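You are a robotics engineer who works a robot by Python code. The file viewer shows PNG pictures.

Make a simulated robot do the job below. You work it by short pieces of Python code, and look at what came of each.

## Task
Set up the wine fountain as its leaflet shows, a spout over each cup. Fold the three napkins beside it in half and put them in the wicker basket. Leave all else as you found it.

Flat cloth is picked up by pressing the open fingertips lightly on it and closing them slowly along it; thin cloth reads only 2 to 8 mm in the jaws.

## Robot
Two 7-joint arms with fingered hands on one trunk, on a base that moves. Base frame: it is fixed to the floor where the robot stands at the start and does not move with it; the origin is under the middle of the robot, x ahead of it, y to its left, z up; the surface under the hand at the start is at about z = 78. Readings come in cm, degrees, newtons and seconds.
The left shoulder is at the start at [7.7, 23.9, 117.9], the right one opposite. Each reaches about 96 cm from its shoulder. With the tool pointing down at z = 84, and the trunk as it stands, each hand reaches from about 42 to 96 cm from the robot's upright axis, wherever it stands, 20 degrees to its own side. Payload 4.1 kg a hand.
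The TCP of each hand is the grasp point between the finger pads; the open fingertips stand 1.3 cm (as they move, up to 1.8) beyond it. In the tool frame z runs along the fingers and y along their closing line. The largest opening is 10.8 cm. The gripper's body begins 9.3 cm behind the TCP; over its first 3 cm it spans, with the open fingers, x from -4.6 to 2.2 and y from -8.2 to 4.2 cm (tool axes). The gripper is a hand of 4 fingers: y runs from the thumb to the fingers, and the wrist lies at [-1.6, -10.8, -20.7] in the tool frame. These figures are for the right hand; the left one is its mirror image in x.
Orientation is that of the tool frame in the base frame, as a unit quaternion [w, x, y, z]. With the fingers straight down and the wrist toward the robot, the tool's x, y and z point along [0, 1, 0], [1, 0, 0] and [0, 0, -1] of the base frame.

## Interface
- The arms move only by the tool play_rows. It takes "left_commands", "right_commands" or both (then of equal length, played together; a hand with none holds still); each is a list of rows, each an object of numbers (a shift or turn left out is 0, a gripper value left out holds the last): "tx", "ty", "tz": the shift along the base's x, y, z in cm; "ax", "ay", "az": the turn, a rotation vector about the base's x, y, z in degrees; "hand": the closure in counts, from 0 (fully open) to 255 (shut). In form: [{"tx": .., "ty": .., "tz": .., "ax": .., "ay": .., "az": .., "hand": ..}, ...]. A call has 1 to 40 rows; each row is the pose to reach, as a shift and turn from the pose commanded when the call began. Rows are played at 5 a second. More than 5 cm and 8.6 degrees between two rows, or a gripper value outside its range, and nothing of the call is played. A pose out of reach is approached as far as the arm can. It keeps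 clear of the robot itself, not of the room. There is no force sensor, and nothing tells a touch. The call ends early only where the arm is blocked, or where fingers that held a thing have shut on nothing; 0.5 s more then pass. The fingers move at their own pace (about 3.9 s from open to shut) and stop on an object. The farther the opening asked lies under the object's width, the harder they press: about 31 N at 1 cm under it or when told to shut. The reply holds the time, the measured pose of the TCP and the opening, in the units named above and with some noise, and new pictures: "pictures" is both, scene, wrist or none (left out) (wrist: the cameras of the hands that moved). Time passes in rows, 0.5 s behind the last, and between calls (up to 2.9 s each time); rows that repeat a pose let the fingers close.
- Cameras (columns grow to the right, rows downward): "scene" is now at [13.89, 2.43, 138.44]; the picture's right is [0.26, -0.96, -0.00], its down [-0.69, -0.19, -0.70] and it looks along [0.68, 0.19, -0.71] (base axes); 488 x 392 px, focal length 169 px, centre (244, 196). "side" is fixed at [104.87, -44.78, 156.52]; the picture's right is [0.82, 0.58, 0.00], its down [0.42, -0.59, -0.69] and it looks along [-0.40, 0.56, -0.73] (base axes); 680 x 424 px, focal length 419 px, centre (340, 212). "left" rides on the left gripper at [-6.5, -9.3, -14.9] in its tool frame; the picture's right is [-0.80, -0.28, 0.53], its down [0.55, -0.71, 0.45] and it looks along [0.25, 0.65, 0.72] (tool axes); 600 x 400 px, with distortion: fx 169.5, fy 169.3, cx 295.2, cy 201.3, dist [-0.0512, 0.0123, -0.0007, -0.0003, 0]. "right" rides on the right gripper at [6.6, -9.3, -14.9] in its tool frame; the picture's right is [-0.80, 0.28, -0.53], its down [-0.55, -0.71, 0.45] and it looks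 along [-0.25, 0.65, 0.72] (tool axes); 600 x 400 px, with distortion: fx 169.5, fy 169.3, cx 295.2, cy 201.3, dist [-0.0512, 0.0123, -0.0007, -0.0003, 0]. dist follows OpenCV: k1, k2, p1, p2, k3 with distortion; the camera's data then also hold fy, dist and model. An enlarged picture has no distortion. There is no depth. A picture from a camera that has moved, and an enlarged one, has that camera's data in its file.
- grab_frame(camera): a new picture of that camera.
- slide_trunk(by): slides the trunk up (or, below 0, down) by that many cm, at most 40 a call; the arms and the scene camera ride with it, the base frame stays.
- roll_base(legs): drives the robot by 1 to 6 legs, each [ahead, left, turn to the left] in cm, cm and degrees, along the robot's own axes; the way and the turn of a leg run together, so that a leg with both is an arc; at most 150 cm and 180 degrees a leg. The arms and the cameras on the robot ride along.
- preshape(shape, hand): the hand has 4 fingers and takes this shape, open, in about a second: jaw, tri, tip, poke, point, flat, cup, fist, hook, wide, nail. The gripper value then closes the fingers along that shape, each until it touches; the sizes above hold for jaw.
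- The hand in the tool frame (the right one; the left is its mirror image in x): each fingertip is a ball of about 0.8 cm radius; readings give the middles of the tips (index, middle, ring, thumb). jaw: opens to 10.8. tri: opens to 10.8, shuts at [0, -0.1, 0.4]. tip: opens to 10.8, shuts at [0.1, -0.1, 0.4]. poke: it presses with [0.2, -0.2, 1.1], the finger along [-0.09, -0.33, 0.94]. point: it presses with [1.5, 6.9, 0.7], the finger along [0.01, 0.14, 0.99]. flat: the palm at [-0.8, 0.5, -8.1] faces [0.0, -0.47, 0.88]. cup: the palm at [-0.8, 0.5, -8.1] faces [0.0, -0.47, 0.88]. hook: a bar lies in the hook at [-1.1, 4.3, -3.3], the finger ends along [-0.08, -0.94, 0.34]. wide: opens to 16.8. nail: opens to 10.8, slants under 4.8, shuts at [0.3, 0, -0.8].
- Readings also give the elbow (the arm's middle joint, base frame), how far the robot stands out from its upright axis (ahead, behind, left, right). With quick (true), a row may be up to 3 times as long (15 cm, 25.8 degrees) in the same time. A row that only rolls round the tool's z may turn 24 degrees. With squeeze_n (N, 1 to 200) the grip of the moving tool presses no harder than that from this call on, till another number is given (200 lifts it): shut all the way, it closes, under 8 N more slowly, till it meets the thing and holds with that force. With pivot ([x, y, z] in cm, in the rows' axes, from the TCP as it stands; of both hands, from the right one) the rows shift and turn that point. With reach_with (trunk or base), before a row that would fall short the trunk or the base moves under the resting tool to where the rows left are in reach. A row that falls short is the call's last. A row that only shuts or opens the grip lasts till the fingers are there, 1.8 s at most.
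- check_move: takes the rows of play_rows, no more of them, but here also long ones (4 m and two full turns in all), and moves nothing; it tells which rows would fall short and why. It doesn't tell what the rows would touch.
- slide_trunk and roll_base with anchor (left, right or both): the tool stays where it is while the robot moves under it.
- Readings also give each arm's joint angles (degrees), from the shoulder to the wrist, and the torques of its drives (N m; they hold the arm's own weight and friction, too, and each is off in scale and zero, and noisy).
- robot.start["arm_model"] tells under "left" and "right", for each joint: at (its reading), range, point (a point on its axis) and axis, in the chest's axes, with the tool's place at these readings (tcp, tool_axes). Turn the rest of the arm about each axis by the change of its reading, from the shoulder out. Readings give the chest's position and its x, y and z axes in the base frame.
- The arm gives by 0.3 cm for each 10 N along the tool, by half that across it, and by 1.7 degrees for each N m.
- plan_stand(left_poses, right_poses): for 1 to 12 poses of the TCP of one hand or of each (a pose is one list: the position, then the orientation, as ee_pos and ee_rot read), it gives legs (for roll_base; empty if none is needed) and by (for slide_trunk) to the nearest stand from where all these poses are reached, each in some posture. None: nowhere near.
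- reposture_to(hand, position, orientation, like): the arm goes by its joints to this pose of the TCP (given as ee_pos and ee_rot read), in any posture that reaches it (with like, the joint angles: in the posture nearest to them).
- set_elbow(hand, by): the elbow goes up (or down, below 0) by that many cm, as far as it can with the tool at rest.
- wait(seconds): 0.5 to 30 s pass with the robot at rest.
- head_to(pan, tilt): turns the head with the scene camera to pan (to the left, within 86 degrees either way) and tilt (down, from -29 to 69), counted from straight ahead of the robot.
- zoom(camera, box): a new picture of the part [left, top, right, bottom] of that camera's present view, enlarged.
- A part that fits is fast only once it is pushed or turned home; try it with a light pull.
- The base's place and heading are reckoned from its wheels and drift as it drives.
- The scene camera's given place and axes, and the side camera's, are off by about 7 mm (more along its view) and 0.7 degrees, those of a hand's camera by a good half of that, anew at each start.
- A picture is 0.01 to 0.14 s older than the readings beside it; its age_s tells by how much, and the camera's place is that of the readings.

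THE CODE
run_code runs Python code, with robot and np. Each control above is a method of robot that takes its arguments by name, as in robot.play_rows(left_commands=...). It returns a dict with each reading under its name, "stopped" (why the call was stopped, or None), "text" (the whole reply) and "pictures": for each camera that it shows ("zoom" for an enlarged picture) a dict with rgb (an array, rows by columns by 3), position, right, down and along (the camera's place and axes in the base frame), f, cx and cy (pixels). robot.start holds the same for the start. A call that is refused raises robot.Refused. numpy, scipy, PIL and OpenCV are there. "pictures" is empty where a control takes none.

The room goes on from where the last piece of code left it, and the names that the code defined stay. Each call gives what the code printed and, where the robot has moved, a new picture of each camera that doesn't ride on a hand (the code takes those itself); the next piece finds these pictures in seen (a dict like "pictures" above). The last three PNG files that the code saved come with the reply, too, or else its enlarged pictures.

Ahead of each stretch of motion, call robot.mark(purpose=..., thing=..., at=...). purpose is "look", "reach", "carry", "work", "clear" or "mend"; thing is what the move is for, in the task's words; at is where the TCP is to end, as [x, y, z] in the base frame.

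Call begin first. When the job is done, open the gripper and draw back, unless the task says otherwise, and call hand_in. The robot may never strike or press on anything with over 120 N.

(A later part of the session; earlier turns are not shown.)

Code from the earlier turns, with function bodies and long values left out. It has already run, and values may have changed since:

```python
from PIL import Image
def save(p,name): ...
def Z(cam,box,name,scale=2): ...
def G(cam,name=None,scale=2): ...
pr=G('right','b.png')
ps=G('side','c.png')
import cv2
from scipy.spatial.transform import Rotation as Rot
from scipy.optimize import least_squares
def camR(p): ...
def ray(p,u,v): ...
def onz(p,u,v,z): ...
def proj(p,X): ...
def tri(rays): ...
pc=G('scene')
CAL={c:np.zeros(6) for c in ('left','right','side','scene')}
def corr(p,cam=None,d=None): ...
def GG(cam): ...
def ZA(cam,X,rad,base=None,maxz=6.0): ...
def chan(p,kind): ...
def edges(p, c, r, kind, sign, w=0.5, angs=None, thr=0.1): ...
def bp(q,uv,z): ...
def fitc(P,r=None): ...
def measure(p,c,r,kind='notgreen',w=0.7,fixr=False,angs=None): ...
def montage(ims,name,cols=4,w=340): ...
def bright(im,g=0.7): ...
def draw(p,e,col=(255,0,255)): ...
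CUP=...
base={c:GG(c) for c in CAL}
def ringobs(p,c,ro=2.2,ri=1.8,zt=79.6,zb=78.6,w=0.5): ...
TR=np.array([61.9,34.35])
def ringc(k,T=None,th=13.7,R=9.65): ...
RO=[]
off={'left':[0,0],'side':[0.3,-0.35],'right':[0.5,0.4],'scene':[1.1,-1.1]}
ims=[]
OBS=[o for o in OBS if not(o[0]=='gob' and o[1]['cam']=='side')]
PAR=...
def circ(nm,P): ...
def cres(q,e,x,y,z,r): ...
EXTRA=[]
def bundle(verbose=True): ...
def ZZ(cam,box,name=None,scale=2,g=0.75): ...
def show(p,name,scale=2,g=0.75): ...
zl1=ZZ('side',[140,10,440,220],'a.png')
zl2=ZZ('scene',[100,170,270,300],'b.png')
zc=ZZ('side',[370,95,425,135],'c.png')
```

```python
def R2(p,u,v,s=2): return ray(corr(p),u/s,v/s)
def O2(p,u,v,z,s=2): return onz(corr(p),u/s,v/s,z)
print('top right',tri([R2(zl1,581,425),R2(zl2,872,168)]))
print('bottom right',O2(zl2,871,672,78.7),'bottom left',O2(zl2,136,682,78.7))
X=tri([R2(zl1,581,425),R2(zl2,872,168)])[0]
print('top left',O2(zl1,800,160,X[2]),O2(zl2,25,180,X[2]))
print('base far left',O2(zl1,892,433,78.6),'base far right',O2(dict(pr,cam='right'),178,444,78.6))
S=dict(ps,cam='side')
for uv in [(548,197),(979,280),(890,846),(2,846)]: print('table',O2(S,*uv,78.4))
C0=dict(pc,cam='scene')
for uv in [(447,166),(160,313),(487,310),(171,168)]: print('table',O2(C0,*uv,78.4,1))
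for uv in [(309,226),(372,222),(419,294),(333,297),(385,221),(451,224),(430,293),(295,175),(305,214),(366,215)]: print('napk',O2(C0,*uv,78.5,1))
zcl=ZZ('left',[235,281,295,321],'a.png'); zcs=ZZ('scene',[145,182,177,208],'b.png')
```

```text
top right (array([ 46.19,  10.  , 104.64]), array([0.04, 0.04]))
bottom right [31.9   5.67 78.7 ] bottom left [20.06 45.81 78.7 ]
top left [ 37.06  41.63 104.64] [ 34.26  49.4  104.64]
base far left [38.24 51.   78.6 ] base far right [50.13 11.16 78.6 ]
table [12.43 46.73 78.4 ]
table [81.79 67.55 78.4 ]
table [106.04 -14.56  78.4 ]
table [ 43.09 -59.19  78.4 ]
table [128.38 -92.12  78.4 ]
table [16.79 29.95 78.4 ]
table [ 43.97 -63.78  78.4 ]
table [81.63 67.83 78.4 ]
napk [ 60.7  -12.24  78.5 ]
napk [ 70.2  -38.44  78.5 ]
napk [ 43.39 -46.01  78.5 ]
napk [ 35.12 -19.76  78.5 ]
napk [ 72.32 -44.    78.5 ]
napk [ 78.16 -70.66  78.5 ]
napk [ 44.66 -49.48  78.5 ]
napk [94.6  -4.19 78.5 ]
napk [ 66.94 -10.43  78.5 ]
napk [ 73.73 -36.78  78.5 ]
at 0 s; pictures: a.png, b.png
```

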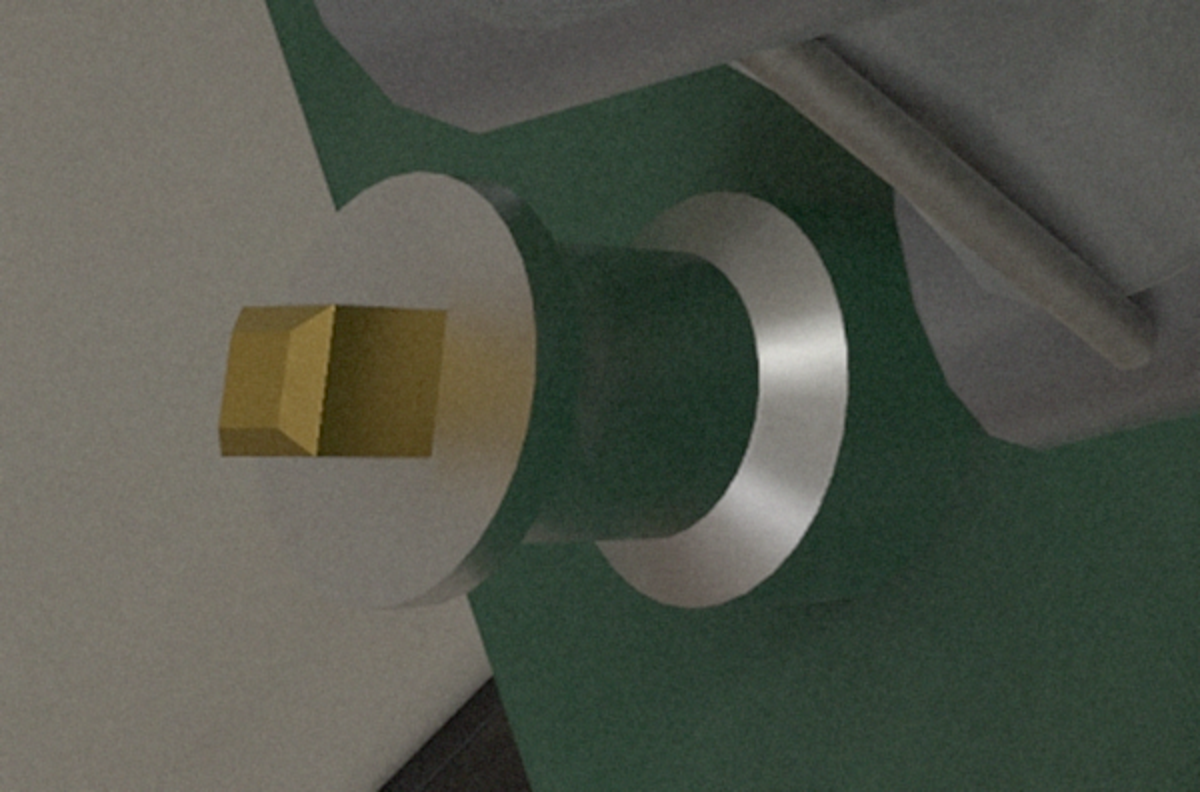

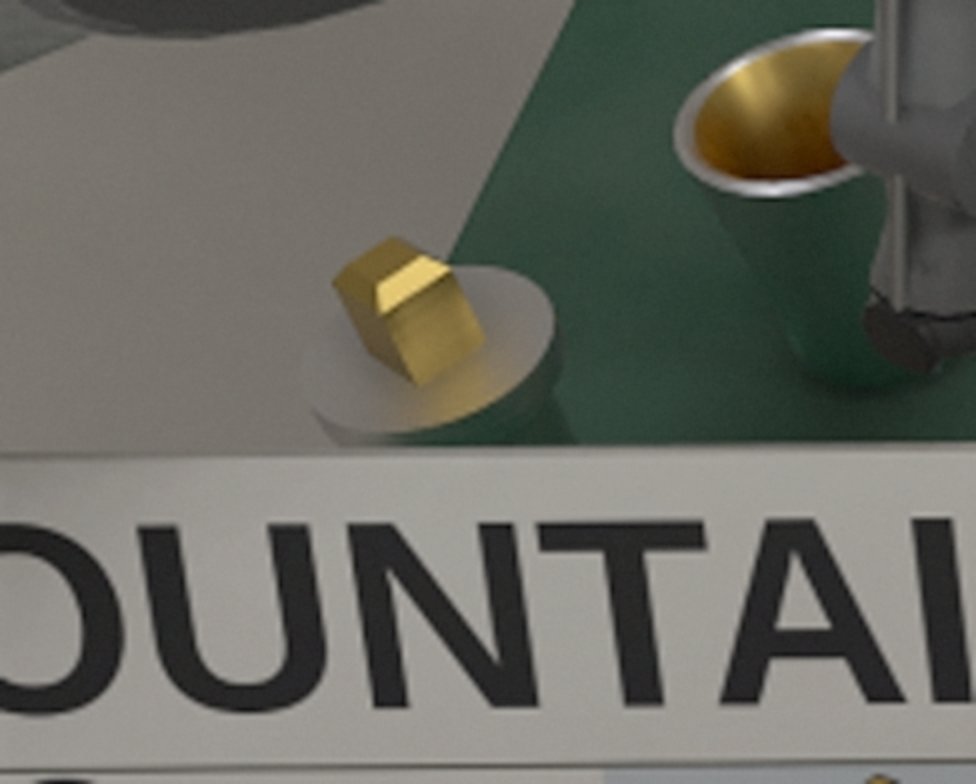

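```python
# column peg corners
for a,b in [((317,456),(380,316)),((334,305),(452,270)),((431,458),(420,386)),((446,311),(486,340)),((220,456),(332,283))]:
    print(tri([R2(zcl,*a),R2(zcs,*b)]))
print(tri([R2(zcl,446,311),R2(zc,632,385)]))
r=robot.check_move(left_commands=[dict(tx=0,ty=15,tz=5,az=-60)]); print(r['text']); print(r.keys())
print(robot.plan_stand(right_poses=[[83.8,11.5,83,0,.707,.707,0]])['text'])
for uv in [(237,327),(275,338),(218,338),(289,362)]: print('base',[O2(C0,*uv,z,1) for z in (20,30,40)])
for uv in [(189,326),(184,331),(160,316),(423,322),(428,327),(487,313),(443,313)]: print('leg',O2(C0,*uv,2,1))
```

```text
(array([54.39, 54.17, 86.86]), array([0.01, 0.01]))
(array([55.48, 53.73, 86.91]), array([0.01, 0.01]))
(array([54.34, 54.05, 85.51]), array([0.01, 0.01]))
(array([55.47, 53.72, 85.48]), array([0., 0.]))
(array([54.77, 55.26, 86.9 ]), array([0.01, 0.01]))
(array([55.56, 53.92, 85.24]), array([0., 0.]))
every row is in reach
left fingertips at the last pose, as now bent (base frame): [[57.7, 47.5, 100.6], [59.3, 48.4, 100.6], [60.9, 49.2, 101.0], [52.9, 58.8, 100.8]]
dict_keys(['stopped', 'text', 'every row is in reach', 'left fingertips at the last pose, as now bent (base frame)', 'pictures'])
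legs: [[15.0, 7.5, 0.0]]
by: 0.0
base [array([26.23, 10.88, 20.  ]), array([25.14, 10.21, 30.  ]), array([24.04,  9.54, 40.  ])]
base [array([ 27.28, -10.21,  20.  ]), array([26.1, -9.1, 30. ]), array([24.91, -7.99, 40.  ])]
base [array([18.96, 19.32, 20.  ]), array([18.48, 17.93, 30.  ]), array([17.99, 16.55, 40.  ])]
base [array([ 19.98, -18.3 ,  20.  ]), array([ 19.42, -16.51,  30.  ]), array([ 18.85, -14.72,  40.  ])]
leg [20.3  42.06  2.  ]
leg [17.15 43.87  2.  ]
leg [19.85 63.33  2.  ]
leg [  63.6  -103.94    2.  ]
leg [  61.44 -105.86    2.  ]
leg [  80.96 -147.47    2.  ]
leg [  72.95 -119.05    2.  ]
at 0 s; pictures: scene, side
```

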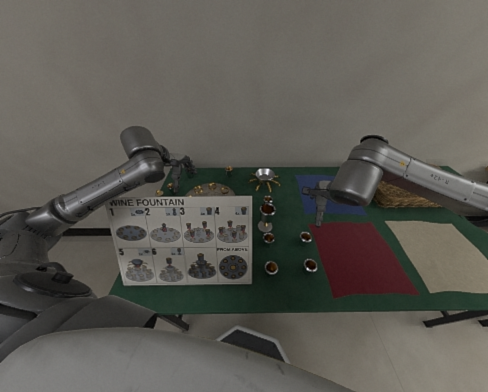

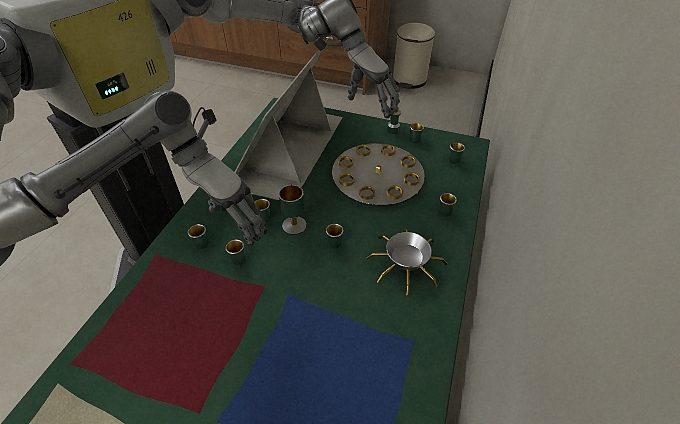

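```python
AM=robot.start['arm_model']
def rotm(a,ang):
    a=np.array(a)/np.linalg.norm(a); K=np.array([[0,-a[2],a[1]],[a[2],0,-a[0]],[-a[1],a[0],0]]); t=np.radians(ang)
    return np.eye(3)+np.sin(t)*K+(1-np.cos(t))*K@K
def fk(h,q,chest):
    m=AM[h]; R=chest[1].copy(); t=np.array(chest[0],float); pts=[];axs=[]
    for i in range(7):
        p=np.array(m['point'][i]); pts.append(R@p+t); axs.append(R@np.array(m['axis'][i]))
        Ri=rotm(m['axis'][i],q[i]-m['at'][i]); t=t+R@(p-Ri@p); R=R@Ri
    return R@np.array(m['tcp'])+t, R@np.array(m['tool_axes']).T, np.array(pts), np.array(axs)
def chest_of(r): return (np.array(r['chest position']),np.array(r['chest axes']).T)
def Rdown(psi,tilt=0,roll=0):
    a=np.radians(psi); y=np.array([np.cos(a),np.sin(a),0]); x=np.array([-np.sin(a),np.cos(a),0])
    R=np.c_[x,y,[0,0,-1]]
    return R@rotm([1,0,0],tilt)@rotm([0,1,0],roll)
def quat(R): x,y,z,w=Rot.from_matrix(R).as_quat(); return [w,x,y,z]
def Rq(q): return Rot.from_quat([q[1],q[2],q[3],q[0]]).as_matrix()
def ik(h,p,R,chest,q0,ez=None,it=60):
    q=np.array(q0,float); lo,hi=np.array(AM[h]['range']).T
    for n in range(it):
        t,Rt,pts,axs=fk(h,q,chest)
        e=np.r_[p-t,Rot.from_matrix(R@Rt.T).as_rotvec()*20]
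        J=np.vstack([np.cross(axs,t-pts).T,axs.T*20])
        if ez is not None:
            je=np.cross(axs,pts[3]-pts)[:,2]; je[3:]=0; J=np.vstack([J,je*0.3]); e=np.r_[e,(ez-pts[3,2])*0.3]
        if np.linalg.norm(e)<0.02: break
        dq=np.degrees(J.T@np.linalg.solve(J@J.T+0.3*np.eye(len(e)),e)); dq*=min(1,12/np.abs(dq).max()); q=np.clip(q+dq,lo,hi)
    return q,np.linalg.norm(e[:6])
TA=16.6; U=np.array([np.cos(np.radians(TA)),np.sin(np.radians(TA))]); V=np.array([-U[1],U[0]])
def uv_(p): return np.array([p[0]*U[0]+p[1]*U[1],p[0]*V[0]+p[1]*V[1]])
def xy_(u,v): return u*U+v*V
LEAF=np.array([[*xy_(32.2+s*(47.1-32.2),v),78.6+s*26] for s in np.linspace(0,1,16) for v in np.linspace(-3.8,38.4,43)])
def segd(P,a,b):
    t=np.clip((P-a)@(b-a)/((b-a)@(b-a)),0,1); return np.linalg.norm(P-a-np.outer(t,b-a),axis=1).min()
def clear(h,q,chest,P=None):
    P=LEAF if P is None else P
    t,R,pts,axs=fk(h,q,chest); s=1 if h=='right' else -1
    T=lambda x,y,z:t+R@np.array([s*x,y,z])
    d=[segd(P,pts[1],pts[3])-7,segd(P,pts[3],pts[4])-6.5,segd(P,pts[4],pts[5])-5,segd(P,pts[5]-axs[5]*3,pts[5]+axs[5]*3)-5,segd(P,pts[5],T(-1.6,-3,-10))-4.7,segd(P,T(6.6,-9.3,-14.9),T(6.6,-10,-17))-3]
    return np.array(d)
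ch0=chest_of(robot.start)
for h in ('left','right'):
    q=robot.start[h+'_joint angles']; t,R,pts,_=fk(h,q,ch0); print(h,t,pts,clear(h,q,ch0))
def stance(u,v,head,dz):
    return (np.r_[xy_(u,v),117.74+dz],rotm([0,0,1],head))
def ev(h,X,psi,ch,ez=None,q0=None):
    q=np.array(robot.start[h+'_joint angles'] if q0 is None else q0,float)
    t,R0,_,_=fk(h,q,ch); R=Rdown(psi); rv=Rot.from_matrix(R@R0.T).as_rotvec()
    for s in np.linspace(0.1,1,10):
        q,e=ik(h,t+(np.array(X)-t)*s,Rot.from_rotvec(rv*s).as_matrix()@R0,ch,q,None,8)
    q,e=ik(h,np.array(X),R,ch,q,ez)
    return q,e,fk(h,q,ch)[2][3],clear(h,q,ch)
TR=np.array([PAR['Tx'],PAR['Ty']])
def rc(k): return ringc(k,np.array([PAR['Tx'],PAR['Ty']]),PAR['th'],PAR['R'])
def cupxy(k): return np.array([PAR['cup'+k+'x'],PAR['cup'+k+'y']])
print({k:uv_(cupxy(k)) for k in CUP},[uv_(rc(k)) for k in range(8)],uv_([83.8,11.5]),uv_([55.5,5.6]))
for st in [(0,0,0,0),(0,0,0,10),(8,3,16.6,10),(8,0,25,10),(10,5,16.6,15)]:
    ch=stance(*st); print('stance',st)
    for h,nm,X,psi in [('left','col',[55.1,54.5,83],-60),('left','colput',[*TR,84],-25),('left','G',[*cupxy('G'),82.4],-30),('left','F',[*cupxy('F'),82.4],-30),('left','r3',[*rc(3),83.4],-60),('left','r4',[*rc(4),83.4],-74),('right','r4',[*rc(4),83.4],100),('right','r5',[*rc(5),83.4],100),('right','r0',[*rc(0),83.4],80),('right','bowl',[83.8,11.5,83],60),('right','bowlput',[*TR,91],80),('right','E',[*cupxy('E'),82.4],100)]:
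        q,e,el,c=ev(h,X,psi,ch); print('  ',nm,q.round(0),round(e,1),'elbow',uv_(el).round(0),round(el[2]),'clr',c.round(1))
```

```text
left [55.17 38.22 96.15] [[  7.    16.57 117.77]
 [  7.66  23.9  117.87]
 [  9.93  34.32 113.62]
 [ 18.3   58.11 104.02]
 [ 27.11  52.06 106.73]
 [ 44.3   39.85 116.82]
 [ 47.62  39.85 112.43]] [9.13 1.02 0.51 6.75 7.84 5.7 ]
right [ 54.89 -10.44  94.84] [[  7.   -16.56 117.77]
 [  8.99 -23.55 118.99]
 [ 17.74 -30.71 117.05]
 [ 40.23 -45.07 112.93]
 [ 45.15 -35.39 114.81]
 [ 43.99 -12.05 115.5 ]
 [ 47.32 -12.05 111.12]] [42.55 39.85 19.53 18.43 17.64 11.58]
{'A': array([ 66.13, -12.58]), 'B': array([ 46.44, -10.57]), 'C': array([ 46.61, -24.33]), 'D': array([ 36.12, -23.03]), 'E': array([ 35.55, -10.06]), 'F': array([89.47,  6.29]), 'G': array([88.76, 27.96]), 'H': array([75.99, 33.69])} [array([78.96, 14.5 ]), array([76.47, 21.41]), array([69.82, 24.54]), array([62.91, 22.05]), array([59.79, 15.4 ]), array([62.28,  8.49]), array([68.93,  5.37]), array([75.84,  7.86])] [ 83.59 -12.92] [ 54.79 -10.49]
stance (0, 0, 0, 0)
   col [ 17.  68. -10.  85. 100. -75. -59.] 0.0 elbow [33. 51.] 105 clr [10.5  5.6  6.4 15.4 17.5 11.8]
   colput [ 23.  57. -26. 112.  53. -64.  16.] 0.0 elbow [37. 45.] 99 clr [ 2.5 -6.2 -4.1  7.9 10.6  8. ]
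   G [ 52.  48. -26.  42.  80. -63. -42.] 0.0 elbow [48. 34.] 107 clr [-4.7 -4.1  7.2 29.9 30.7 27.4]
   F [ 58.  35. -37.  49.  68. -56. -18.] 0.0 elbow [50. 25.] 105 clr [-5.5 -3.3  8.6 29.6 31.4 28.1]
   r3 [ 15.  67. -17. 111.  88. -65. -33.] 0.0 elbow [33. 51.] 104 clr [10.2  1.4 -1.7  7.8 10.2  5.2]
   r4 [ 21.  63. -23. 115.  90. -69. -37.] 0.0 elbow [35. 49.] 103 clr [ 6.6 -2.7 -4.1  7.1  9.7  4.5]
   r4 [  77.  -13.  -58.   25.  -86.   60. -172.] 24.5 elbow [ 37. -16.] 108 clr [ 8.7  2.   0.7  9.6 11.   8.7]
   r5 [  75.   -8.  -56.   24.  -86.   63. -172.] 26.8 elbow [ 38. -19.] 108 clr [11.3  6.9  5.8 13.  14.1 12.6]
   r0 [ 106.  -18. -145.   24.   84.   71. -172.] 57.7 elbow [ 37. -10.] 119 clr [11.9  7.6  8.9 17.2 18.  27.2]
   bowl [  89.  -19.  -77.    2.  -61.   68. -172.] 40.4 elbow [ 36. -10.] 113 clr [ 7.8  1.9  2.7 14.9 14.9 14.3]
   bowlput [ 100.  -23.  -67.    2.  -62.   66. -172.] 25.6 elbow [35. -6.] 118 clr [11.1  6.2  7.7 17.1 13.7 16.6]
   E [  81.   44. -101.  114.  -90.   27. -172.] 10.2 elbow [ 31. -50.] 118 clr [40.8 34.2 14.1 14.   4.8 14.7]
stance (0, 0, 0, 10)
   col [ 17.  62. -16.  76.  98. -69. -68.] 0.0 elbow [34. 49.] 111 clr [11.   4.8  5.6 15.8 17.5 11.8]
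   colput [ 20.  51. -32. 102.  46. -54.  12.] 0.0 elbow [35. 44.] 105 clr [ 5.2 -3.6 -4.2  7.9 10.6  8. ]
   G [ 54.  41. -34.  25.  91. -54. -57.] 2.1 elbow [49. 30.] 115 clr [ 3.3  3.7  8.9 28.8 29.2 25.9]
   F [ 61.  29. -55.  30.  89. -42. -32.] 0.7 elbow [50. 20.] 114 clr [ 3.4  3.9  9.9 29.4 30.7 27.4]
   r3 [ 14.  62. -26. 102.  85. -57. -40.] 0.0 elbow [32. 49.] 110 clr [12.   1.9 -1.9  8.  10.2  5.2]
   r4 [ 19.  59. -32. 106.  85. -61. -45.] 0.0 elbow [35. 47.] 109 clr [ 8.7 -1.3 -3.   7.3  9.7  4.5]
   r4 [  83.  -23. -147.   12.   63.   55. -171.] 47.8 elbow [ 35. -11.] 116 clr [11.4  3.9  4.1 12.5 14.5 21.4]
   r5 [  74.  -15. -116.    7.  -14.   55. -172.] 34.0 elbow [ 35. -16.] 114 clr [11.9  6.2  5.  13.5 13.8 15.5]
   r0 [ 102.  -18. -146.   25.   84.   77. -172.] 63.5 elbow [ 37. -11.] 127 clr [18.5 14.7 15.9 20.3 21.8 31.9]
   bowl [  76.   -8. -127.    2.  -14.   49. -172.] 26.5 elbow [ 37. -20.] 114 clr [14.9 12.9 13.  18.6 19.4 20.4]
   bowlput [  97.  -19. -146.   24.   58.   46. -172.] 40.4 elbow [ 37. -11.] 124 clr [16.3 11.4 12.2 16.5 18.1 25.3]
   E [  92.   27. -128.  105. -111.   -0. -172.] 0.0 elbow [ 37. -40.] 130 clr [38.1 29.  14.4 13.4  5.2 16.7]
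stance (8, 3, 16.6, 10)
   col [ 30.  52. -33.  88.  90. -67. -57.] 0.0 elbow [34. 54.] 109 clr [13.6  7.7  8.1 15.3 17.5 11.8]
   colput [ 31.  37. -48. 105.  38. -60.  17.] 0.0 elbow [37. 46.] 102 clr [ 3.8 -6.  -4.6  7.8 10.6  8. ]
   G [ 56.  28. -40.  41.  78. -52. -41.] 0.0 elbow [49. 37.] 112 clr [ 0.5  1.   8.3 29.8 30.7 27.4]
   F [ 64.   9. -50.  31.  70. -44. -24.] 0.0 elbow [51. 23.] 113 clr [ 2.2  2.7  9.8 29.8 31.4 28.1]
   r3 [ 29.  49. -43. 108.  73. -60. -31.] 0.0 elbow [34. 53.] 106 clr [11.8  2.2 -1.1  7.7 10.2  5.2]
   r4 [ 33.  44. -48. 110.  75. -64. -37.] 0.0 elbow [37. 50.] 106 clr [ 7.9 -2.1 -4.1  7.   9.7  4.5]
   r4 [  67.   22.  -86.   75.  -90.   35. -172.] 12.0 elbow [ 52. -25.] 115 clr [17.3 12.4  7.9  6.   8.9  3.5]
   r5 [  59.   29.  -76.   75.  -90.   42. -172.] 16.1 elbow [ 50. -31.] 112 clr [20.7 16.5 10.4  9.4 11.9  7.2]
   r0 [  66.    4.  -59.   23.  -87.   44. -172.] 20.9 elbow [ 51. -14.] 113 clr [ 6.7  7.  11.2 24.6 25.7 25.5]
   bowl [  55.   33.  -56.   43.  -89.   43. -172.] 16.8 elbow [ 48. -34.] 112 clr [23.1 24.6 26.8 29.1 31.1 29. ]
   bowlput [  79.   25.  -90.   71.  -90.   33. -172.] 3.8 elbow [ 54. -24.] 123 clr [20.9 18.2 15.  12.8 15.5  9.8]
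   E [  52.   63.  -95.  130. -136.   30. -172.] 0.0 elbow [ 39. -50.] 119 clr [34.1 32.5 14.4 13.4  5.2 16.7]
stance (8, 0, 25, 10)
   col [ 40.  44. -38.  77.  91. -71. -64.] 0.0 elbow [34. 50.] 109 clr [11.2  5.1  5.9 15.6 17.5 11.8]
   colput [ 38.  31. -51.  99.  43. -59.  10.] 0.0 elbow [35. 43.] 103 clr [ 4.2 -4.4 -4.5  8.  10.6  8. ]
   G [ 66.  16. -49.  23.  91. -51. -54.] 2.9 elbow [48. 31.] 115 clr [ 3.4  3.6  8.  27.9 28.2 25. ]
   F [ 70.   2. -67.  25.  90. -40. -32.] 4.1 elbow [48. 20.] 115 clr [ 3.   3.2  7.8 26.8 28.2 25. ]
   r3 [ 36.  42. -47. 101.  77. -63. -38.] 0.0 elbow [32. 49.] 106 clr [10.8  1.1 -2.8  7.9 10.2  5.2]
   r4 [ 39.  38. -52. 103.  79. -67. -43.] 0.0 elbow [34. 47.] 106 clr [ 7.6 -2.3 -4.6  7.2  9.7  4.5]
   r4 [  73.   29.  -97.   80.  -90.   25. -172.] 7.4 elbow [ 57. -25.] 120 clr [19.6 15.4  8.2  5.4  8.5  2.9]
   r5 [  62.   37.  -84.   82.  -90.   33. -172.] 12.3 elbow [ 55. -32.] 116 clr [22.6 19.1 10.9  8.6 11.4  6.1]
   r0 [  63.   18.  -67.   40.  -90.   40. -172.] 14.8 elbow [ 55. -19.] 113 clr [11.9 12.4 15.6 22.8 24.7 22.4]
   bowl [  51.   45.  -61.   56.  -90.   37. -172.] 12.1 elbow [ 51. -39.] 113 clr [26.3 29.5 28.8 27.9 30.5 26.9]
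   bowlput [  73.   32.  -82.   77. -103.   38. -172.] 0.2 elbow [ 57. -26.] 121 clr [21.3 19.3 15.2 12.5 15.4  9.3]
   E [  43.   66.  -88.  136. -147.   36. -161.] 0.0 elbow [ 43. -51.] 117 clr [32.7 31.7 14.4 13.1  5.2 16.7]
stance (10, 5, 16.6, 15)
   col [ 27.  50. -37.  88.  88. -61. -57.] 0.0 elbow [35. 56.] 112 clr [15.1  8.9  9.1 15.4 17.5 11.8]
   colput [ 28.  33. -51. 102.  32. -56.  18.] 0.0 elbow [37. 46.] 105 clr [ 4.8 -5.  -4.8  7.8 10.6  8. ]
   G [ 52.  26. -43.  42.  78. -47. -40.] 0.0 elbow [50. 38.] 114 clr [ 3.   3.4  9.3 29.8 30.7 27.4]
   F [ 66.   4. -68.  21.  90. -35. -30.] 0.1 elbow [53. 21.] 118 clr [ 7.3  7.8 12.5 30.  31.4 28.1]
   r3 [ 26.  46. -48. 107.  68. -55. -31.] 0.0 elbow [35. 53.] 109 clr [12.8  2.9 -0.4  7.7 10.2  5.2]
   r4 [ 30.  42. -54. 108.  70. -59. -37.] 0.0 elbow [38. 50.] 108 clr [ 8.8 -1.5 -3.   7.   9.7  4.5]
   r4 [  64.   23.  -92.   75.  -90.   28. -172.] 12.5 elbow [ 53. -24.] 118 clr [18.3 13.1  8.3  6.1  8.9  3.6]
   r5 [  55.   30.  -78.   75.  -90.   38. -172.] 17.4 elbow [ 50. -30.] 115 clr [21.  16.5 10.6  9.7 12.1  7.6]
   r0 [  61.    6.  -60.   25.  -87.   41. -172.] 21.7 elbow [ 52. -14.] 115 clr [ 8.1  8.3 11.8 24.8 25.9 25.9]
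   bowl [  50.   32.  -52.   40.  -89.   41. -172.] 19.3 elbow [ 48. -32.] 114 clr [22.3 23.4 26.1 29.8 31.6 30.3]
   bowlput [  79.   25.  -99.   73.  -90.   24. -172.] 2.5 elbow [ 56. -23.] 128 clr [23.5 20.5 15.2 12.7 15.5  9.5]
   E [  46.   63.  -98.  126. -143.   25. -172.] 0.0 elbow [ 39. -49.] 121 clr [34.6 32.1 14.4 13.4  5.2 16.7]
at 0 s; pictures: none, as the robot has not moved
```

```python
def sweep(h,X,psi,ch,q0):
    q=np.array(q0,float); R=Rdown(psi); X=np.array(X,float)
    t,R0,_,_=fk(h,q,ch); rv=Rot.from_matrix(R@R0.T).as_rotvec()
    for s in np.linspace(0.2,1,5): q,e=ik(h,t+(X-t)*s,Rot.from_rotvec(rv*s).as_matrix()@R0,ch,q,None,6)
    out=[]
    for ez in np.arange(102,142,6):
        q,e=ik(h,X,R,ch,q,ez,25)
        el=fk(h,q,ch)[2][3]
        if e<0.3 and abs(el[2]-ez)<1: out.append(f'{ez}:{clear(h,q,ch).min():.0f}({q[4]:.0f},{q[5]:.0f},{q[6]:.0f})')
    return ' '.join(out)
QL=robot.start['left_joint angles']; QR2=[65.6,50.3,-54.2,120.3,48.8,-93.2,75]
print(fk('right',QR2,ch0)[:2])
for st in [(0,0,0,15),(10,8,16.6,15),(12,10,16.6,22)]:
    ch=stance(*st); print('stance',st)
    for h,nm,X,psi in [('left','col',[55.1,54.5,83],-60),('left','colput',[*TR,84],-25),('left','colput',[*TR,84],-60),('left','G',[*cupxy('G'),82.4],-30),('left','F',[*cupxy('F'),82.4],-10),('left','r2',[*rc(2),83.4],-74),('left','r3',[*rc(3),83.4],-74),('right','r4',[*rc(4),83.4],100),('right','r5',[*rc(5),83.4],100),('right','r0',[*rc(0),83.4],80),('right','bowl',[83.8,11.5,83],50),('right','bowlput',[*TR,91],80),('right','E',[*cupxy('E'),82.4],100)]:
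        print('  ',nm,psi,sweep(h,X,psi,ch,QL if h=='left' else QR2))
```

```text
(array([ 64.93, -13.81, 102.46]), array([[ 0.,  1.,  0.],
       [ 1., -0., -0.],
       [-0.,  0., -1.]]))
stance (0, 0, 0, 15)
   col -60 108:-4(8,-107,-107) 114:2(-24,-101,-122) 120:9(-55,-90,-132)
   colput -25 102:-4(39,-63,-6) 108:-4(44,-50,9) 114:-1(44,-38,23) 120:2(38,-27,41) 126:6(14,-13,77)
   colput -60 102:-6(55,-84,-55) 108:-5(73,-65,-46) 114:-0(85,-51,-42) 120:5(97,-38,-43) 126:10(116,-26,-50)
   G -30 
   F -10 
   r2 -74 108:-4(6,-109,-109) 114:2(-25,-103,-124) 120:9(-54,-92,-134)
   r3 -74 102:-5(66,-92,-68) 108:-4(82,-74,-63) 114:0(93,-61,-62) 120:4(106,-48,-65) 126:7(123,-37,-73) 132:7(159,-30,-99)
   r4 100 
   r5 100 
   r0 80 
   bowl 50 
   bowlput 80 
   E 100 102:5(51,-66,-28) 108:5(52,-52,-16) 114:5(48,-38,-4) 120:5(36,-24,16) 126:5(-14,-8,75)
stance (10, 8, 16.6, 15)
   col -60 102:2(63,-86,-61) 108:8(78,-68,-54) 114:11(89,-54,-53) 120:12(101,-41,-54) 126:12(119,-30,-63)
   colput -25 102:-5(28,-61,13) 108:-4(30,-51,30) 114:0(28,-42,47) 120:5(21,-33,66) 126:8(6,-25,94) 132:8(-23,-19,140)
   colput -60 102:-6(54,-73,-37) 108:-3(65,-57,-27) 114:2(71,-43,-20) 120:7(76,-30,-14) 126:11(79,-15,-7) 132:11(104,-0,-18)
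   G -30 114:3(14,-62,-63) 120:10(-64,-49,-76)
   F -10 114:3(46,-35,22) 120:10(74,-19,46)
   r2 -74 102:-5(61,-89,-64) 108:1(78,-71,-57) 114:6(90,-56,-55) 120:10(103,-44,-57) 126:14(122,-33,-66)
   r3 -74 102:-2(65,-80,-51) 108:1(75,-64,-46) 114:4(82,-50,-42) 120:7(89,-37,-41) 126:7(99,-23,-42) 132:7(131,-12,-65)
   r4 100 102:0(47,-65,-19) 108:3(52,-51,-6) 114:3(52,-38,6) 120:3(47,-25,22) 126:3(17,-9,63)
   r5 100 102:5(53,-68,-28) 108:6(59,-53,-17) 114:6(61,-40,-8) 120:6(59,-26,4) 126:6(41,-10,33)
   r0 80 108:2(50,-55,-20) 114:8(66,-39,-7) 120:12(79,-25,1) 126:15(97,-10,4)
   bowl 50 108:17(47,-49,-1) 114:21(55,-36,13) 120:24(57,-23,29) 126:24(23,-1,84)
   bowlput 80 102:-2(34,-77,-10) 108:5(44,-62,7) 114:9(48,-51,18) 120:9(49,-40,29) 126:9(46,-29,44) 132:9(29,-15,72)
   E 100 102:5(46,-76,-46) 108:5(43,-57,-30) 114:5(33,-41,-12) 120:5(7,-26,21) 126:5(-49,-21,91)
stance (12, 10, 16.6, 22)
   col -60 108:-5(13,-102,-100) 114:2(-13,-100,-118) 120:9(-34,-92,-132) 126:12(-56,-81,-142)
   colput -25 108:-5(23,-51,18) 114:-1(22,-41,40) 120:4(15,-33,63) 126:8(1,-26,94) 132:8(-23,-22,136)
   colput -60 108:-5(53,-63,-39) 114:1(63,-46,-27) 120:6(69,-31,-17) 126:11(70,-16,-5)
   G -30 120:9(67,-44,-56)
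   F -10 
   r2 -74 108:-5(19,-100,-95) 114:1(-10,-99,-115) 120:8(-33,-92,-128) 126:14(-56,-80,-138)
   r3 -74 
   r4 100 108:-0(46,-55,-22) 114:3(49,-40,-6) 120:3(45,-26,12) 126:3(16,-10,55)
   r5 100 
   r0 80 114:1(8,-63,-61) 126:14(-56,-47,-93)
   bowl 50 108:6(28,-58,-34) 114:2(-3,-63,-64) 120:9(-24,-58,-81) 126:16(-47,-49,-95)
   bowlput 80 
   E 100 108:5(46,-74,-62) 114:5(45,-51,-42) 120:5(29,-30,-15) 126:5(-45,-13,75)
at 0 s; pictures: none, as the robot has not moved
```

```python
p=ZZ('side',[0,40,260,330]); q=corr(p); im=bright(p['rgb'],0.55).copy()
for x,col in ((0,(255,0,0)),(10,(0,255,0)),(-10,(0,0,255))):
    for y in (-12,12):
        a=proj(q,[[x,y,30],[x,y,100]]).astype(int); cv2.line(im,tuple(a[0]),tuple(a[1]),col,1)
save(cv2.resize(im,None,fx=2,fy=2),'a.png')
zleg=ZZ('scene',[130,290,310,380],'b.png',2,0.5)
zbk=ZZ('scene',[340,150,488,260],'c.png')
```

```text
at 0 s; pictures: a.png, b.png, c.png
```

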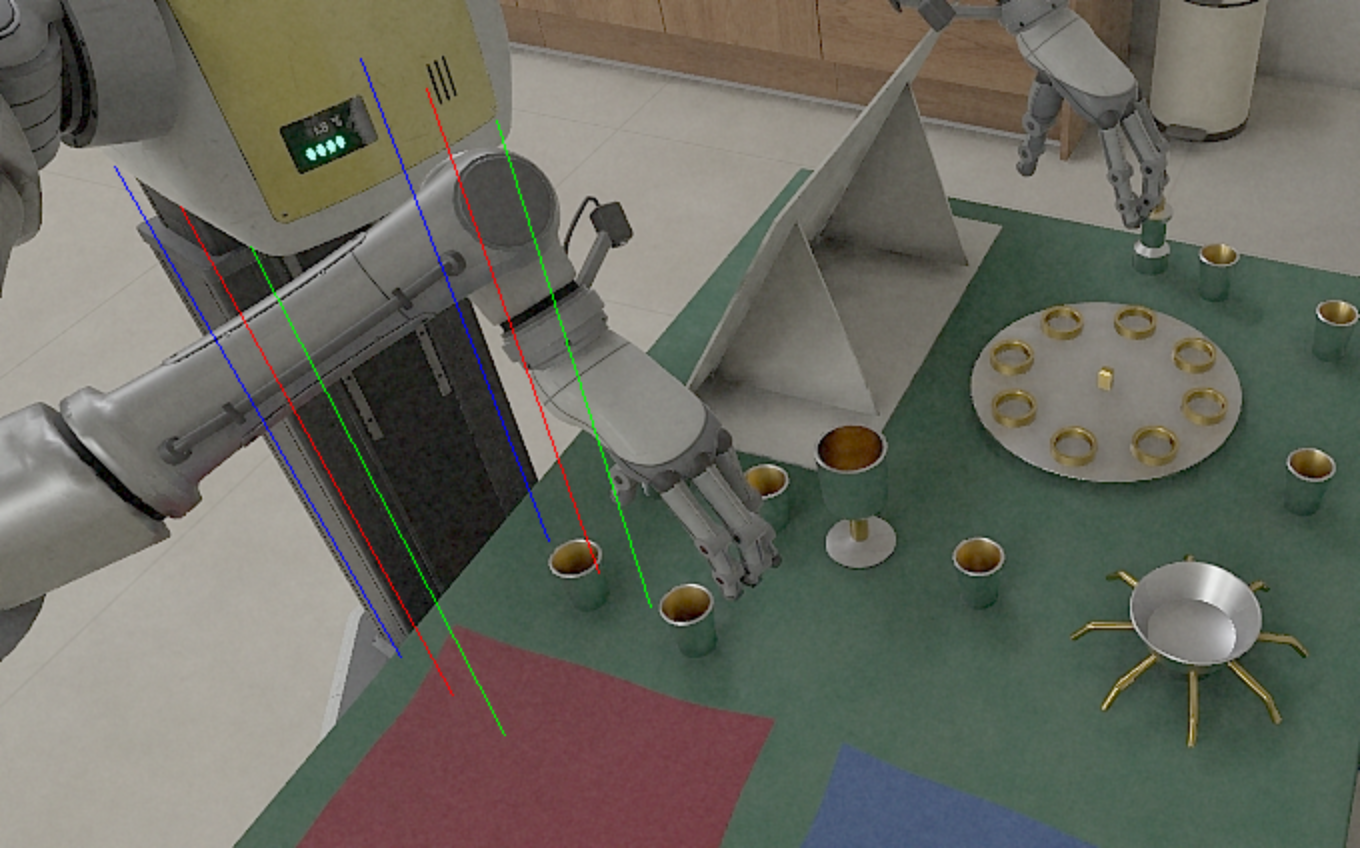

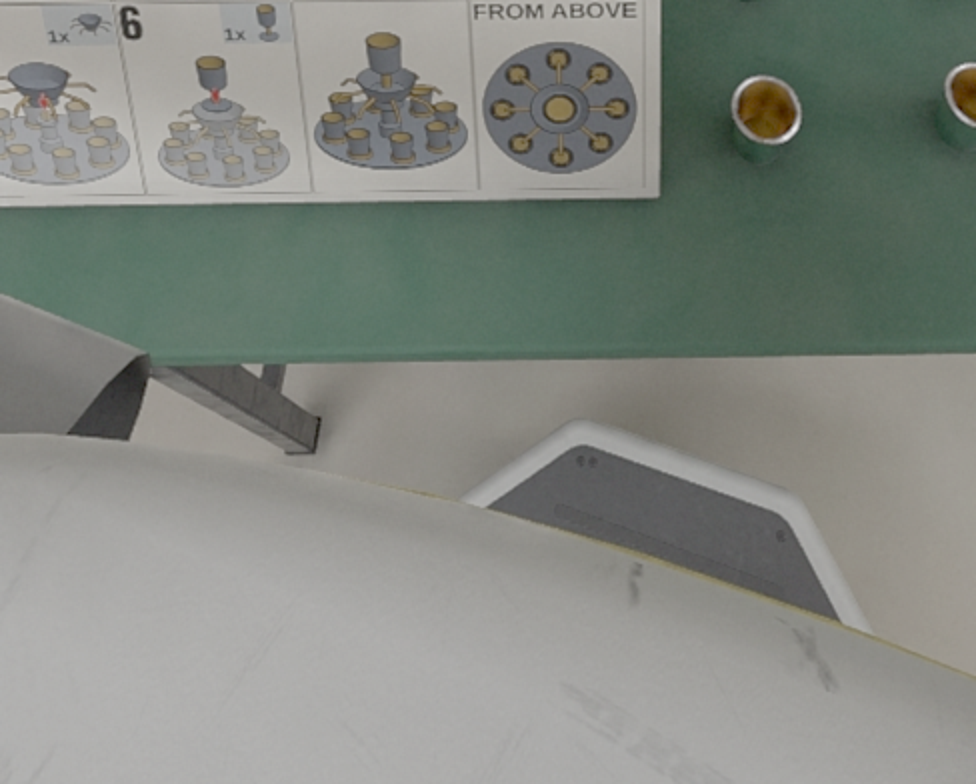

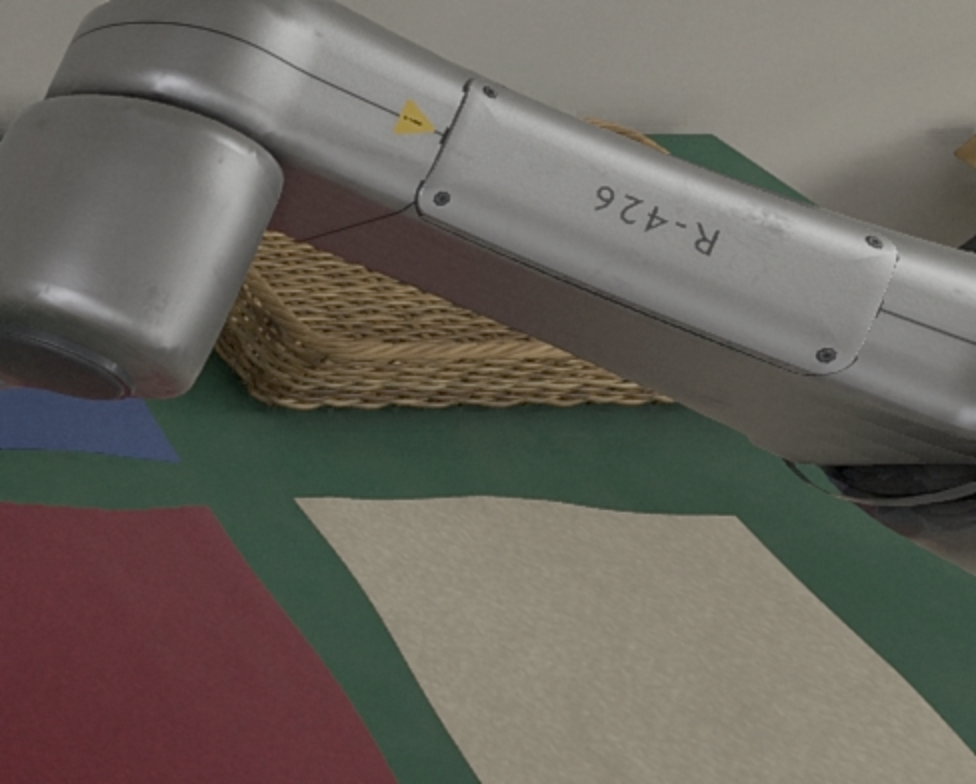

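```python
tgt=xy_(12.5,5.5); print(tgt)
robot.mark(purpose='reach',thing='column of the wine fountain',at=[55.1,54.5,83.5])
r=robot.slide_trunk(by=16); print(r['text'])
# one arc: chord = tgt; along own axes
th=np.radians(16.6); A=np.array([[np.sin(th),-(1-np.cos(th))],[1-np.cos(th),np.sin(th)]])/th
leg=np.linalg.solve(A,tgt-np.array(r['robot x, y, heading'][:2])); print(leg)
r=robot.roll_base(legs=[[float(leg[0]),float(leg[1]),16.6]]); print(r['text']); LAST=r
```

```text
[10.41  8.84]
time_s: 2.5
left_ee_pos: [55.51, 38.32, 111.79]
left_ee_rot: [-0.001, 0.707, 0.707, -0.002]
left_opening: 10.76
left_shape: jaw
left_fingertips: [[-0.92, 6.06, 0.44], [1.0, 6.14, 0.47], [2.77, 6.14, 0.04], [0.64, -6.09, 0.23]]
left_joint angles: [17.5, 66.6, -12.2, 132.3, 49.1, -84.0, 48.0]
left_joint torques: [13.38, 13.61, 9.59, 3.0, -1.23, 0.44, -0.23]
left_elbow: [18.2, 58.1, 120.0]
right_ee_pos: [55.31, -10.35, 110.58]
right_ee_rot: [0.0, 0.706, 0.708, -0.001]
right_opening: 10.79
right_shape: jaw
right_fingertips: [[0.84, 6.09, 0.42], [-1.03, 6.14, 0.44], [-2.82, 6.31, 0.03], [-0.7, -6.1, 0.22]]
right_joint angles: [65.5, 50.3, -54.1, 120.2, -131.1, 93.1, -105.2]
right_joint torques: [19.57, 8.4, 9.06, 0.9, 0.15, -0.18, 0.03]
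right_elbow: [40.2, -45.1, 128.9]
trunk travel left (down, up): [-84.4, 9.6]
robot x, y, heading: [-0.05, -0.23, -0.0]
stands out: [64.0, 29.0, 67.0, 52.0]
chest position: [0.51, 0.13, 133.73]
chest axes: [[1.0, 0.0, -0.0038], [0.0, 1.0, -0.001], [0.0038, 0.001, 1.0]]
head pan, tilt: [15.3, 45.1]
[11.7   7.49]
time_s: 4.5
left_ee_pos: [52.74, 61.89, 111.84]
left_ee_rot: [0.0, 0.598, 0.802, -0.002]
left_opening: 10.76
left_shape: jaw
left_fingertips: [[-0.92, 6.06, 0.44], [1.0, 6.14, 0.47], [2.77, 6.14, 0.04], [0.64, -6.09, 0.23]]
left_joint angles: [17.6, 66.6, -12.2, 132.3, 49.2, -84.1, 48.1]
left_joint torques: [13.23, 13.14, 9.12, 2.7, -1.38, 0.42, -0.2]
left_elbow: [11.4, 70.2, 120.1]
right_ee_pos: [66.39, 15.17, 110.61]
right_ee_rot: [0.0, 0.597, 0.802, -0.001]
right_opening: 10.79
right_shape: jaw
right_fingertips: [[0.84, 6.09, 0.42], [-1.03, 6.14, 0.44], [-2.82, 6.31, 0.03], [-0.7, -6.1, 0.22]]
right_joint angles: [65.6, 50.4, -54.1, 120.4, -131.1, 93.3, -105.1]
right_joint torques: [18.12, 7.47, 9.06, 1.08, -0.07, -0.27, 0.01]
right_elbow: [61.9, -22.5, 128.9]
trunk travel left (down, up): [-84.4, 9.6]
robot x, y, heading: [10.64, 9.17, 16.6]
stands out: [64.0, 29.0, 67.0, 52.0]
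chest position: [10.96, 9.57, 133.73]
chest axes: [[0.9581, 0.2863, -0.0039], [-0.2863, 0.9581, -0.0013], [0.0034, 0.0024, 1.0]]
head pan, tilt: [15.3, 45.1]
at 4 s; pictures: scene, side
```

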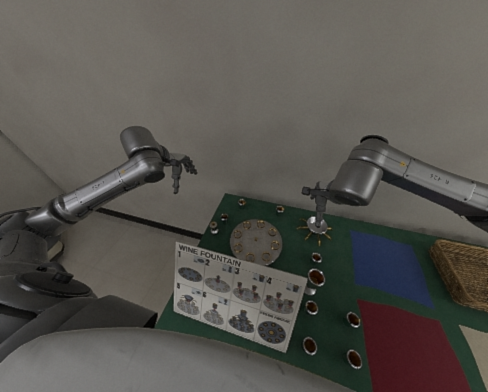

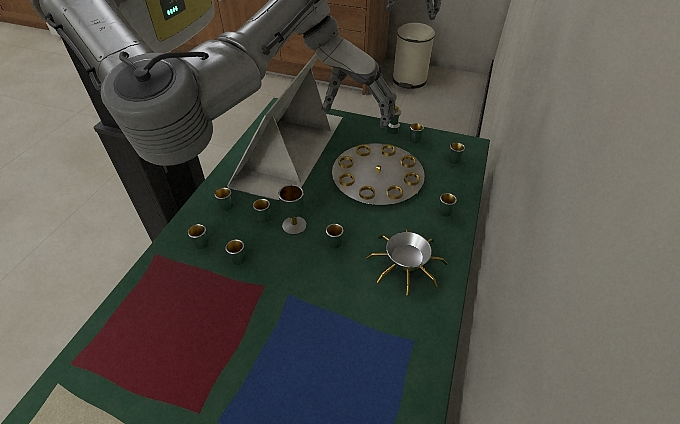

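```python
STN={0:np.zeros(3)}; CUR=1
for o in OBS: o[1]['st']=0
for o in RO: o[1]['st']=0
for p in (zcl,zcs,zl2): p['st']=0
def corr(p,cam=None,d=None,S=None):
    cam=cam or p['cam']; d=CAL[cam] if d is None else d; S=STN if S is None else S
    R=camR(p) if 'R0' not in p else p['R0']; p['R0']=R
    q=dict(p); q.pop('R0'); pos=np.array(p['position'])+R.T@d[:3]
    Rw=R.T@Rot.from_rotvec(np.radians(d[3:])).as_matrix()
    st=p.get('st',CUR)
    if cam!='side' and st in S:
        s=S[st]; Rz=rotm([0,0,1],s[2]); pos=Rz@pos+[s[0],s[1],0]; Rw=Rz@Rw
    q['position']=pos; q['right'],q['down'],q['along']=Rw.T; q['Rc']=Rw.T; return q
_camR=camR
def camR(p): return p['Rc'] if 'Rc' in p else _camR(p)
def bundle(verbose=True):
    keys=list(PAR); cams=list(CAL); sts=list(STN); n=len(keys)
    sig={'left':(.3,.3),'right':(.3,.3),'side':(1.0,.8),'scene':(.6,.6)}
    def unpack(x): return dict(zip(keys,x[:n])),{c:x[n+6*i:n+6*i+6] for i,c in enumerate(cams)},{s:x[n+24+3*i:n+27+3*i] for i,s in enumerate(sts)}
    def f(x,det=False):
        P,C,S=unpack(x); out=[];lab=[]
        for nm,p,e in OBS:
            q=corr(p,d=C[p['cam']],S=S); out.append(cres(q,e,*circ(nm,P))/0.03); lab.append((nm,p['cam'],p.get('st')))
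        for k,p,(e1,e2,e3) in RO:
            q=corr(p,d=C[p['cam']],S=S); c=ringc(k,np.array([P['Tx'],P['Ty']]),P['th'],P['R'])
            out.append(np.r_[cres(q,e1,*c,P['zt'],P['ro']),cres(q,e2,*c,P['zt'],P['ri']),cres(q,e3,*c,P['zb'],P['ro'])]/0.06); lab.append((k,p['cam'],p.get('st')))
        for g in EXTRA: out.append(g(P,C,S)); lab.append(('extra',''))
        for c in cams: out.append(np.r_[C[c][:3]/sig[c][0],C[c][3:]/sig[c][1]])
        for s in sts: out.append(S[s]/2)
        out.append(np.array([(P[k]-PAR[k])/10 for k in keys]))
        if det: return list(zip(lab,out))
        return np.concatenate(out)
    x0=np.r_[[PAR[k] for k in keys],np.concatenate([CAL[c] for c in cams]),np.concatenate([STN[s] for s in sts])]
    s=least_squares(f,x0,loss='soft_l1',f_scale=2,max_nfev=12)
    P,C,S=unpack(s.x); sd=np.sqrt(np.diag(np.linalg.inv(s.jac.T@s.jac)))
    det=f(s.x,True)
    PAR.update(P); CAL.update(C); STN.update(S)
    if verbose:
        print(', '.join(f'{k} {P[k]:.2f}±{sd[i]:.2f}' for i,k in enumerate(keys)))
        for i,c in enumerate(cams): print(c,C[c],sd[n+6*i:][:6])
        print(S); print('worst',[(l,round(float(np.sqrt((r**2).sum()/6)),1)) for l,r in det if np.sqrt((r**2).sum()/6)>1.2])
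def addobs(cam,names,rings=(),w=0.6,off=(0,0),keep=True):
    b=GG(cam); ims=[]; new=[]
    for nm in names:
        x,y,z,r=circ(nm,PAR); c=np.array([x+off[0],y+off[1],z]); p=ZA(cam,c,max(3.2,r*1.3),b)
        if p is None: print(nm,'out'); continue
        p['st']=CUR; m=measure(p,c,r,w=w,fixr=True)
        if m is None: print(nm,None); continue
        ok=len(m[2])>=36; print(cam,nm,m[0][:2]-[x,y],len(m[2]),round(m[3],3),ok); ims.append(draw(p,m[2]))
        if ok and keep: OBS.append((nm,p,m[2]))
    for k in rings:
        c=np.r_[rc(k)+off,PAR['zt']]; p=ZA(cam,c,3.2,b)
        if p is None: print(k,'out'); continue
        p['st']=CUR; m=ringobs(p,c,PAR['ro'],PAR['ri'],PAR['zt'],PAR['zb'],w)
        if m is None: print(k,None); continue
        rs=np.linalg.norm(bp(corr(p),m[1],PAR['zt'])[:,:2]-m[0][:2],axis=1)-PAR['ro']; ok=np.percentile(np.abs(rs),85)<0.07 and len(m[1])>20
        print(cam,k,m[0][:2]-rc(k),[len(e) for e in m[1:]],ok); ims.append(draw(p,np.vstack(m[1:])))
        if ok and keep: RO.append((k,p,m[1:]))
    return ims
ims=addobs('scene',['cup'+k for k in 'ABCDEFG']+['gob','tray'],range(8),w=0.9)
ims+=addobs('right',['cup'+k for k in 'FGH']+['bowl','tray'],range(8),w=0.9)
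ims+=addobs('side',['cupB','cupE'])
montage(ims,'a.png',6,250)
show(GG('left'),'b.png');show(GG('right'),'c.png')
```

```text
scene cupA [0.09 0.12] 60 0.021 True
scene cupB [0.05 0.13] 59 0.027 True
scene cupC [0.03 0.13] 60 0.013 True
scene cupD [0.03 0.14] 60 0.01 True
scene cupE [0.03 0.16] 60 0.018 True
scene cupF [0.16 0.15] 46 0.041 True
scene cupG [0.19 0.2 ] 41 0.034 True
scene gob [0.07 0.11] 57 0.01 True
scene tray [0.2  0.23] 37 0.024 True
scene 0 [0.21 0.2 ] [26, 16, 20] True
scene 1 [0.21 0.24] [26, 16, 20] True
scene 2 [0.18 0.25] [26, 16, 20] True
scene 3 [0.17 0.25] [26, 16, 20] True
scene 4 [0.15 0.23] [26, 16, 20] True
scene 5 [0.15 0.19] [26, 16, 20] True
scene 6 [0.16 0.17] [26, 16, 20] True
scene 7 [0.18 0.18] [26, 16, 20] True
right cupF [0.15 0.14] 60 0.015 True
right cupG [0.16 0.29] 60 0.014 True
right cupH [0.08 0.35] 60 0.017 True
right bowl [0.08 0.03] 56 0.019 True
right tray [-0.    0.11] 29 0.064 False
right 0 [0.12 0.23] [26, 16, 20] True
right 1 [0.1  0.29] [26, 16, 20] True
right 2 [0.04 0.32] [26, 16, 20] True
right 3 [-0.02  0.3 ] [26, 16, 20] True
right 4 [-0.05  0.27] [26, 16, 20] True
right 5 [-0.01  0.22] [26, 16, 20] True
right 6 [0.06 0.17] [26, 16, 20] True
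right 7 [0.1 0.2] [26, 16, 20] True
side cupB [-0.01  0.  ] 60 0.006 True
side cupE [-0.02  0.01] 56 0.012 True
at 4 s; pictures: a.png, b.png, c.png
```

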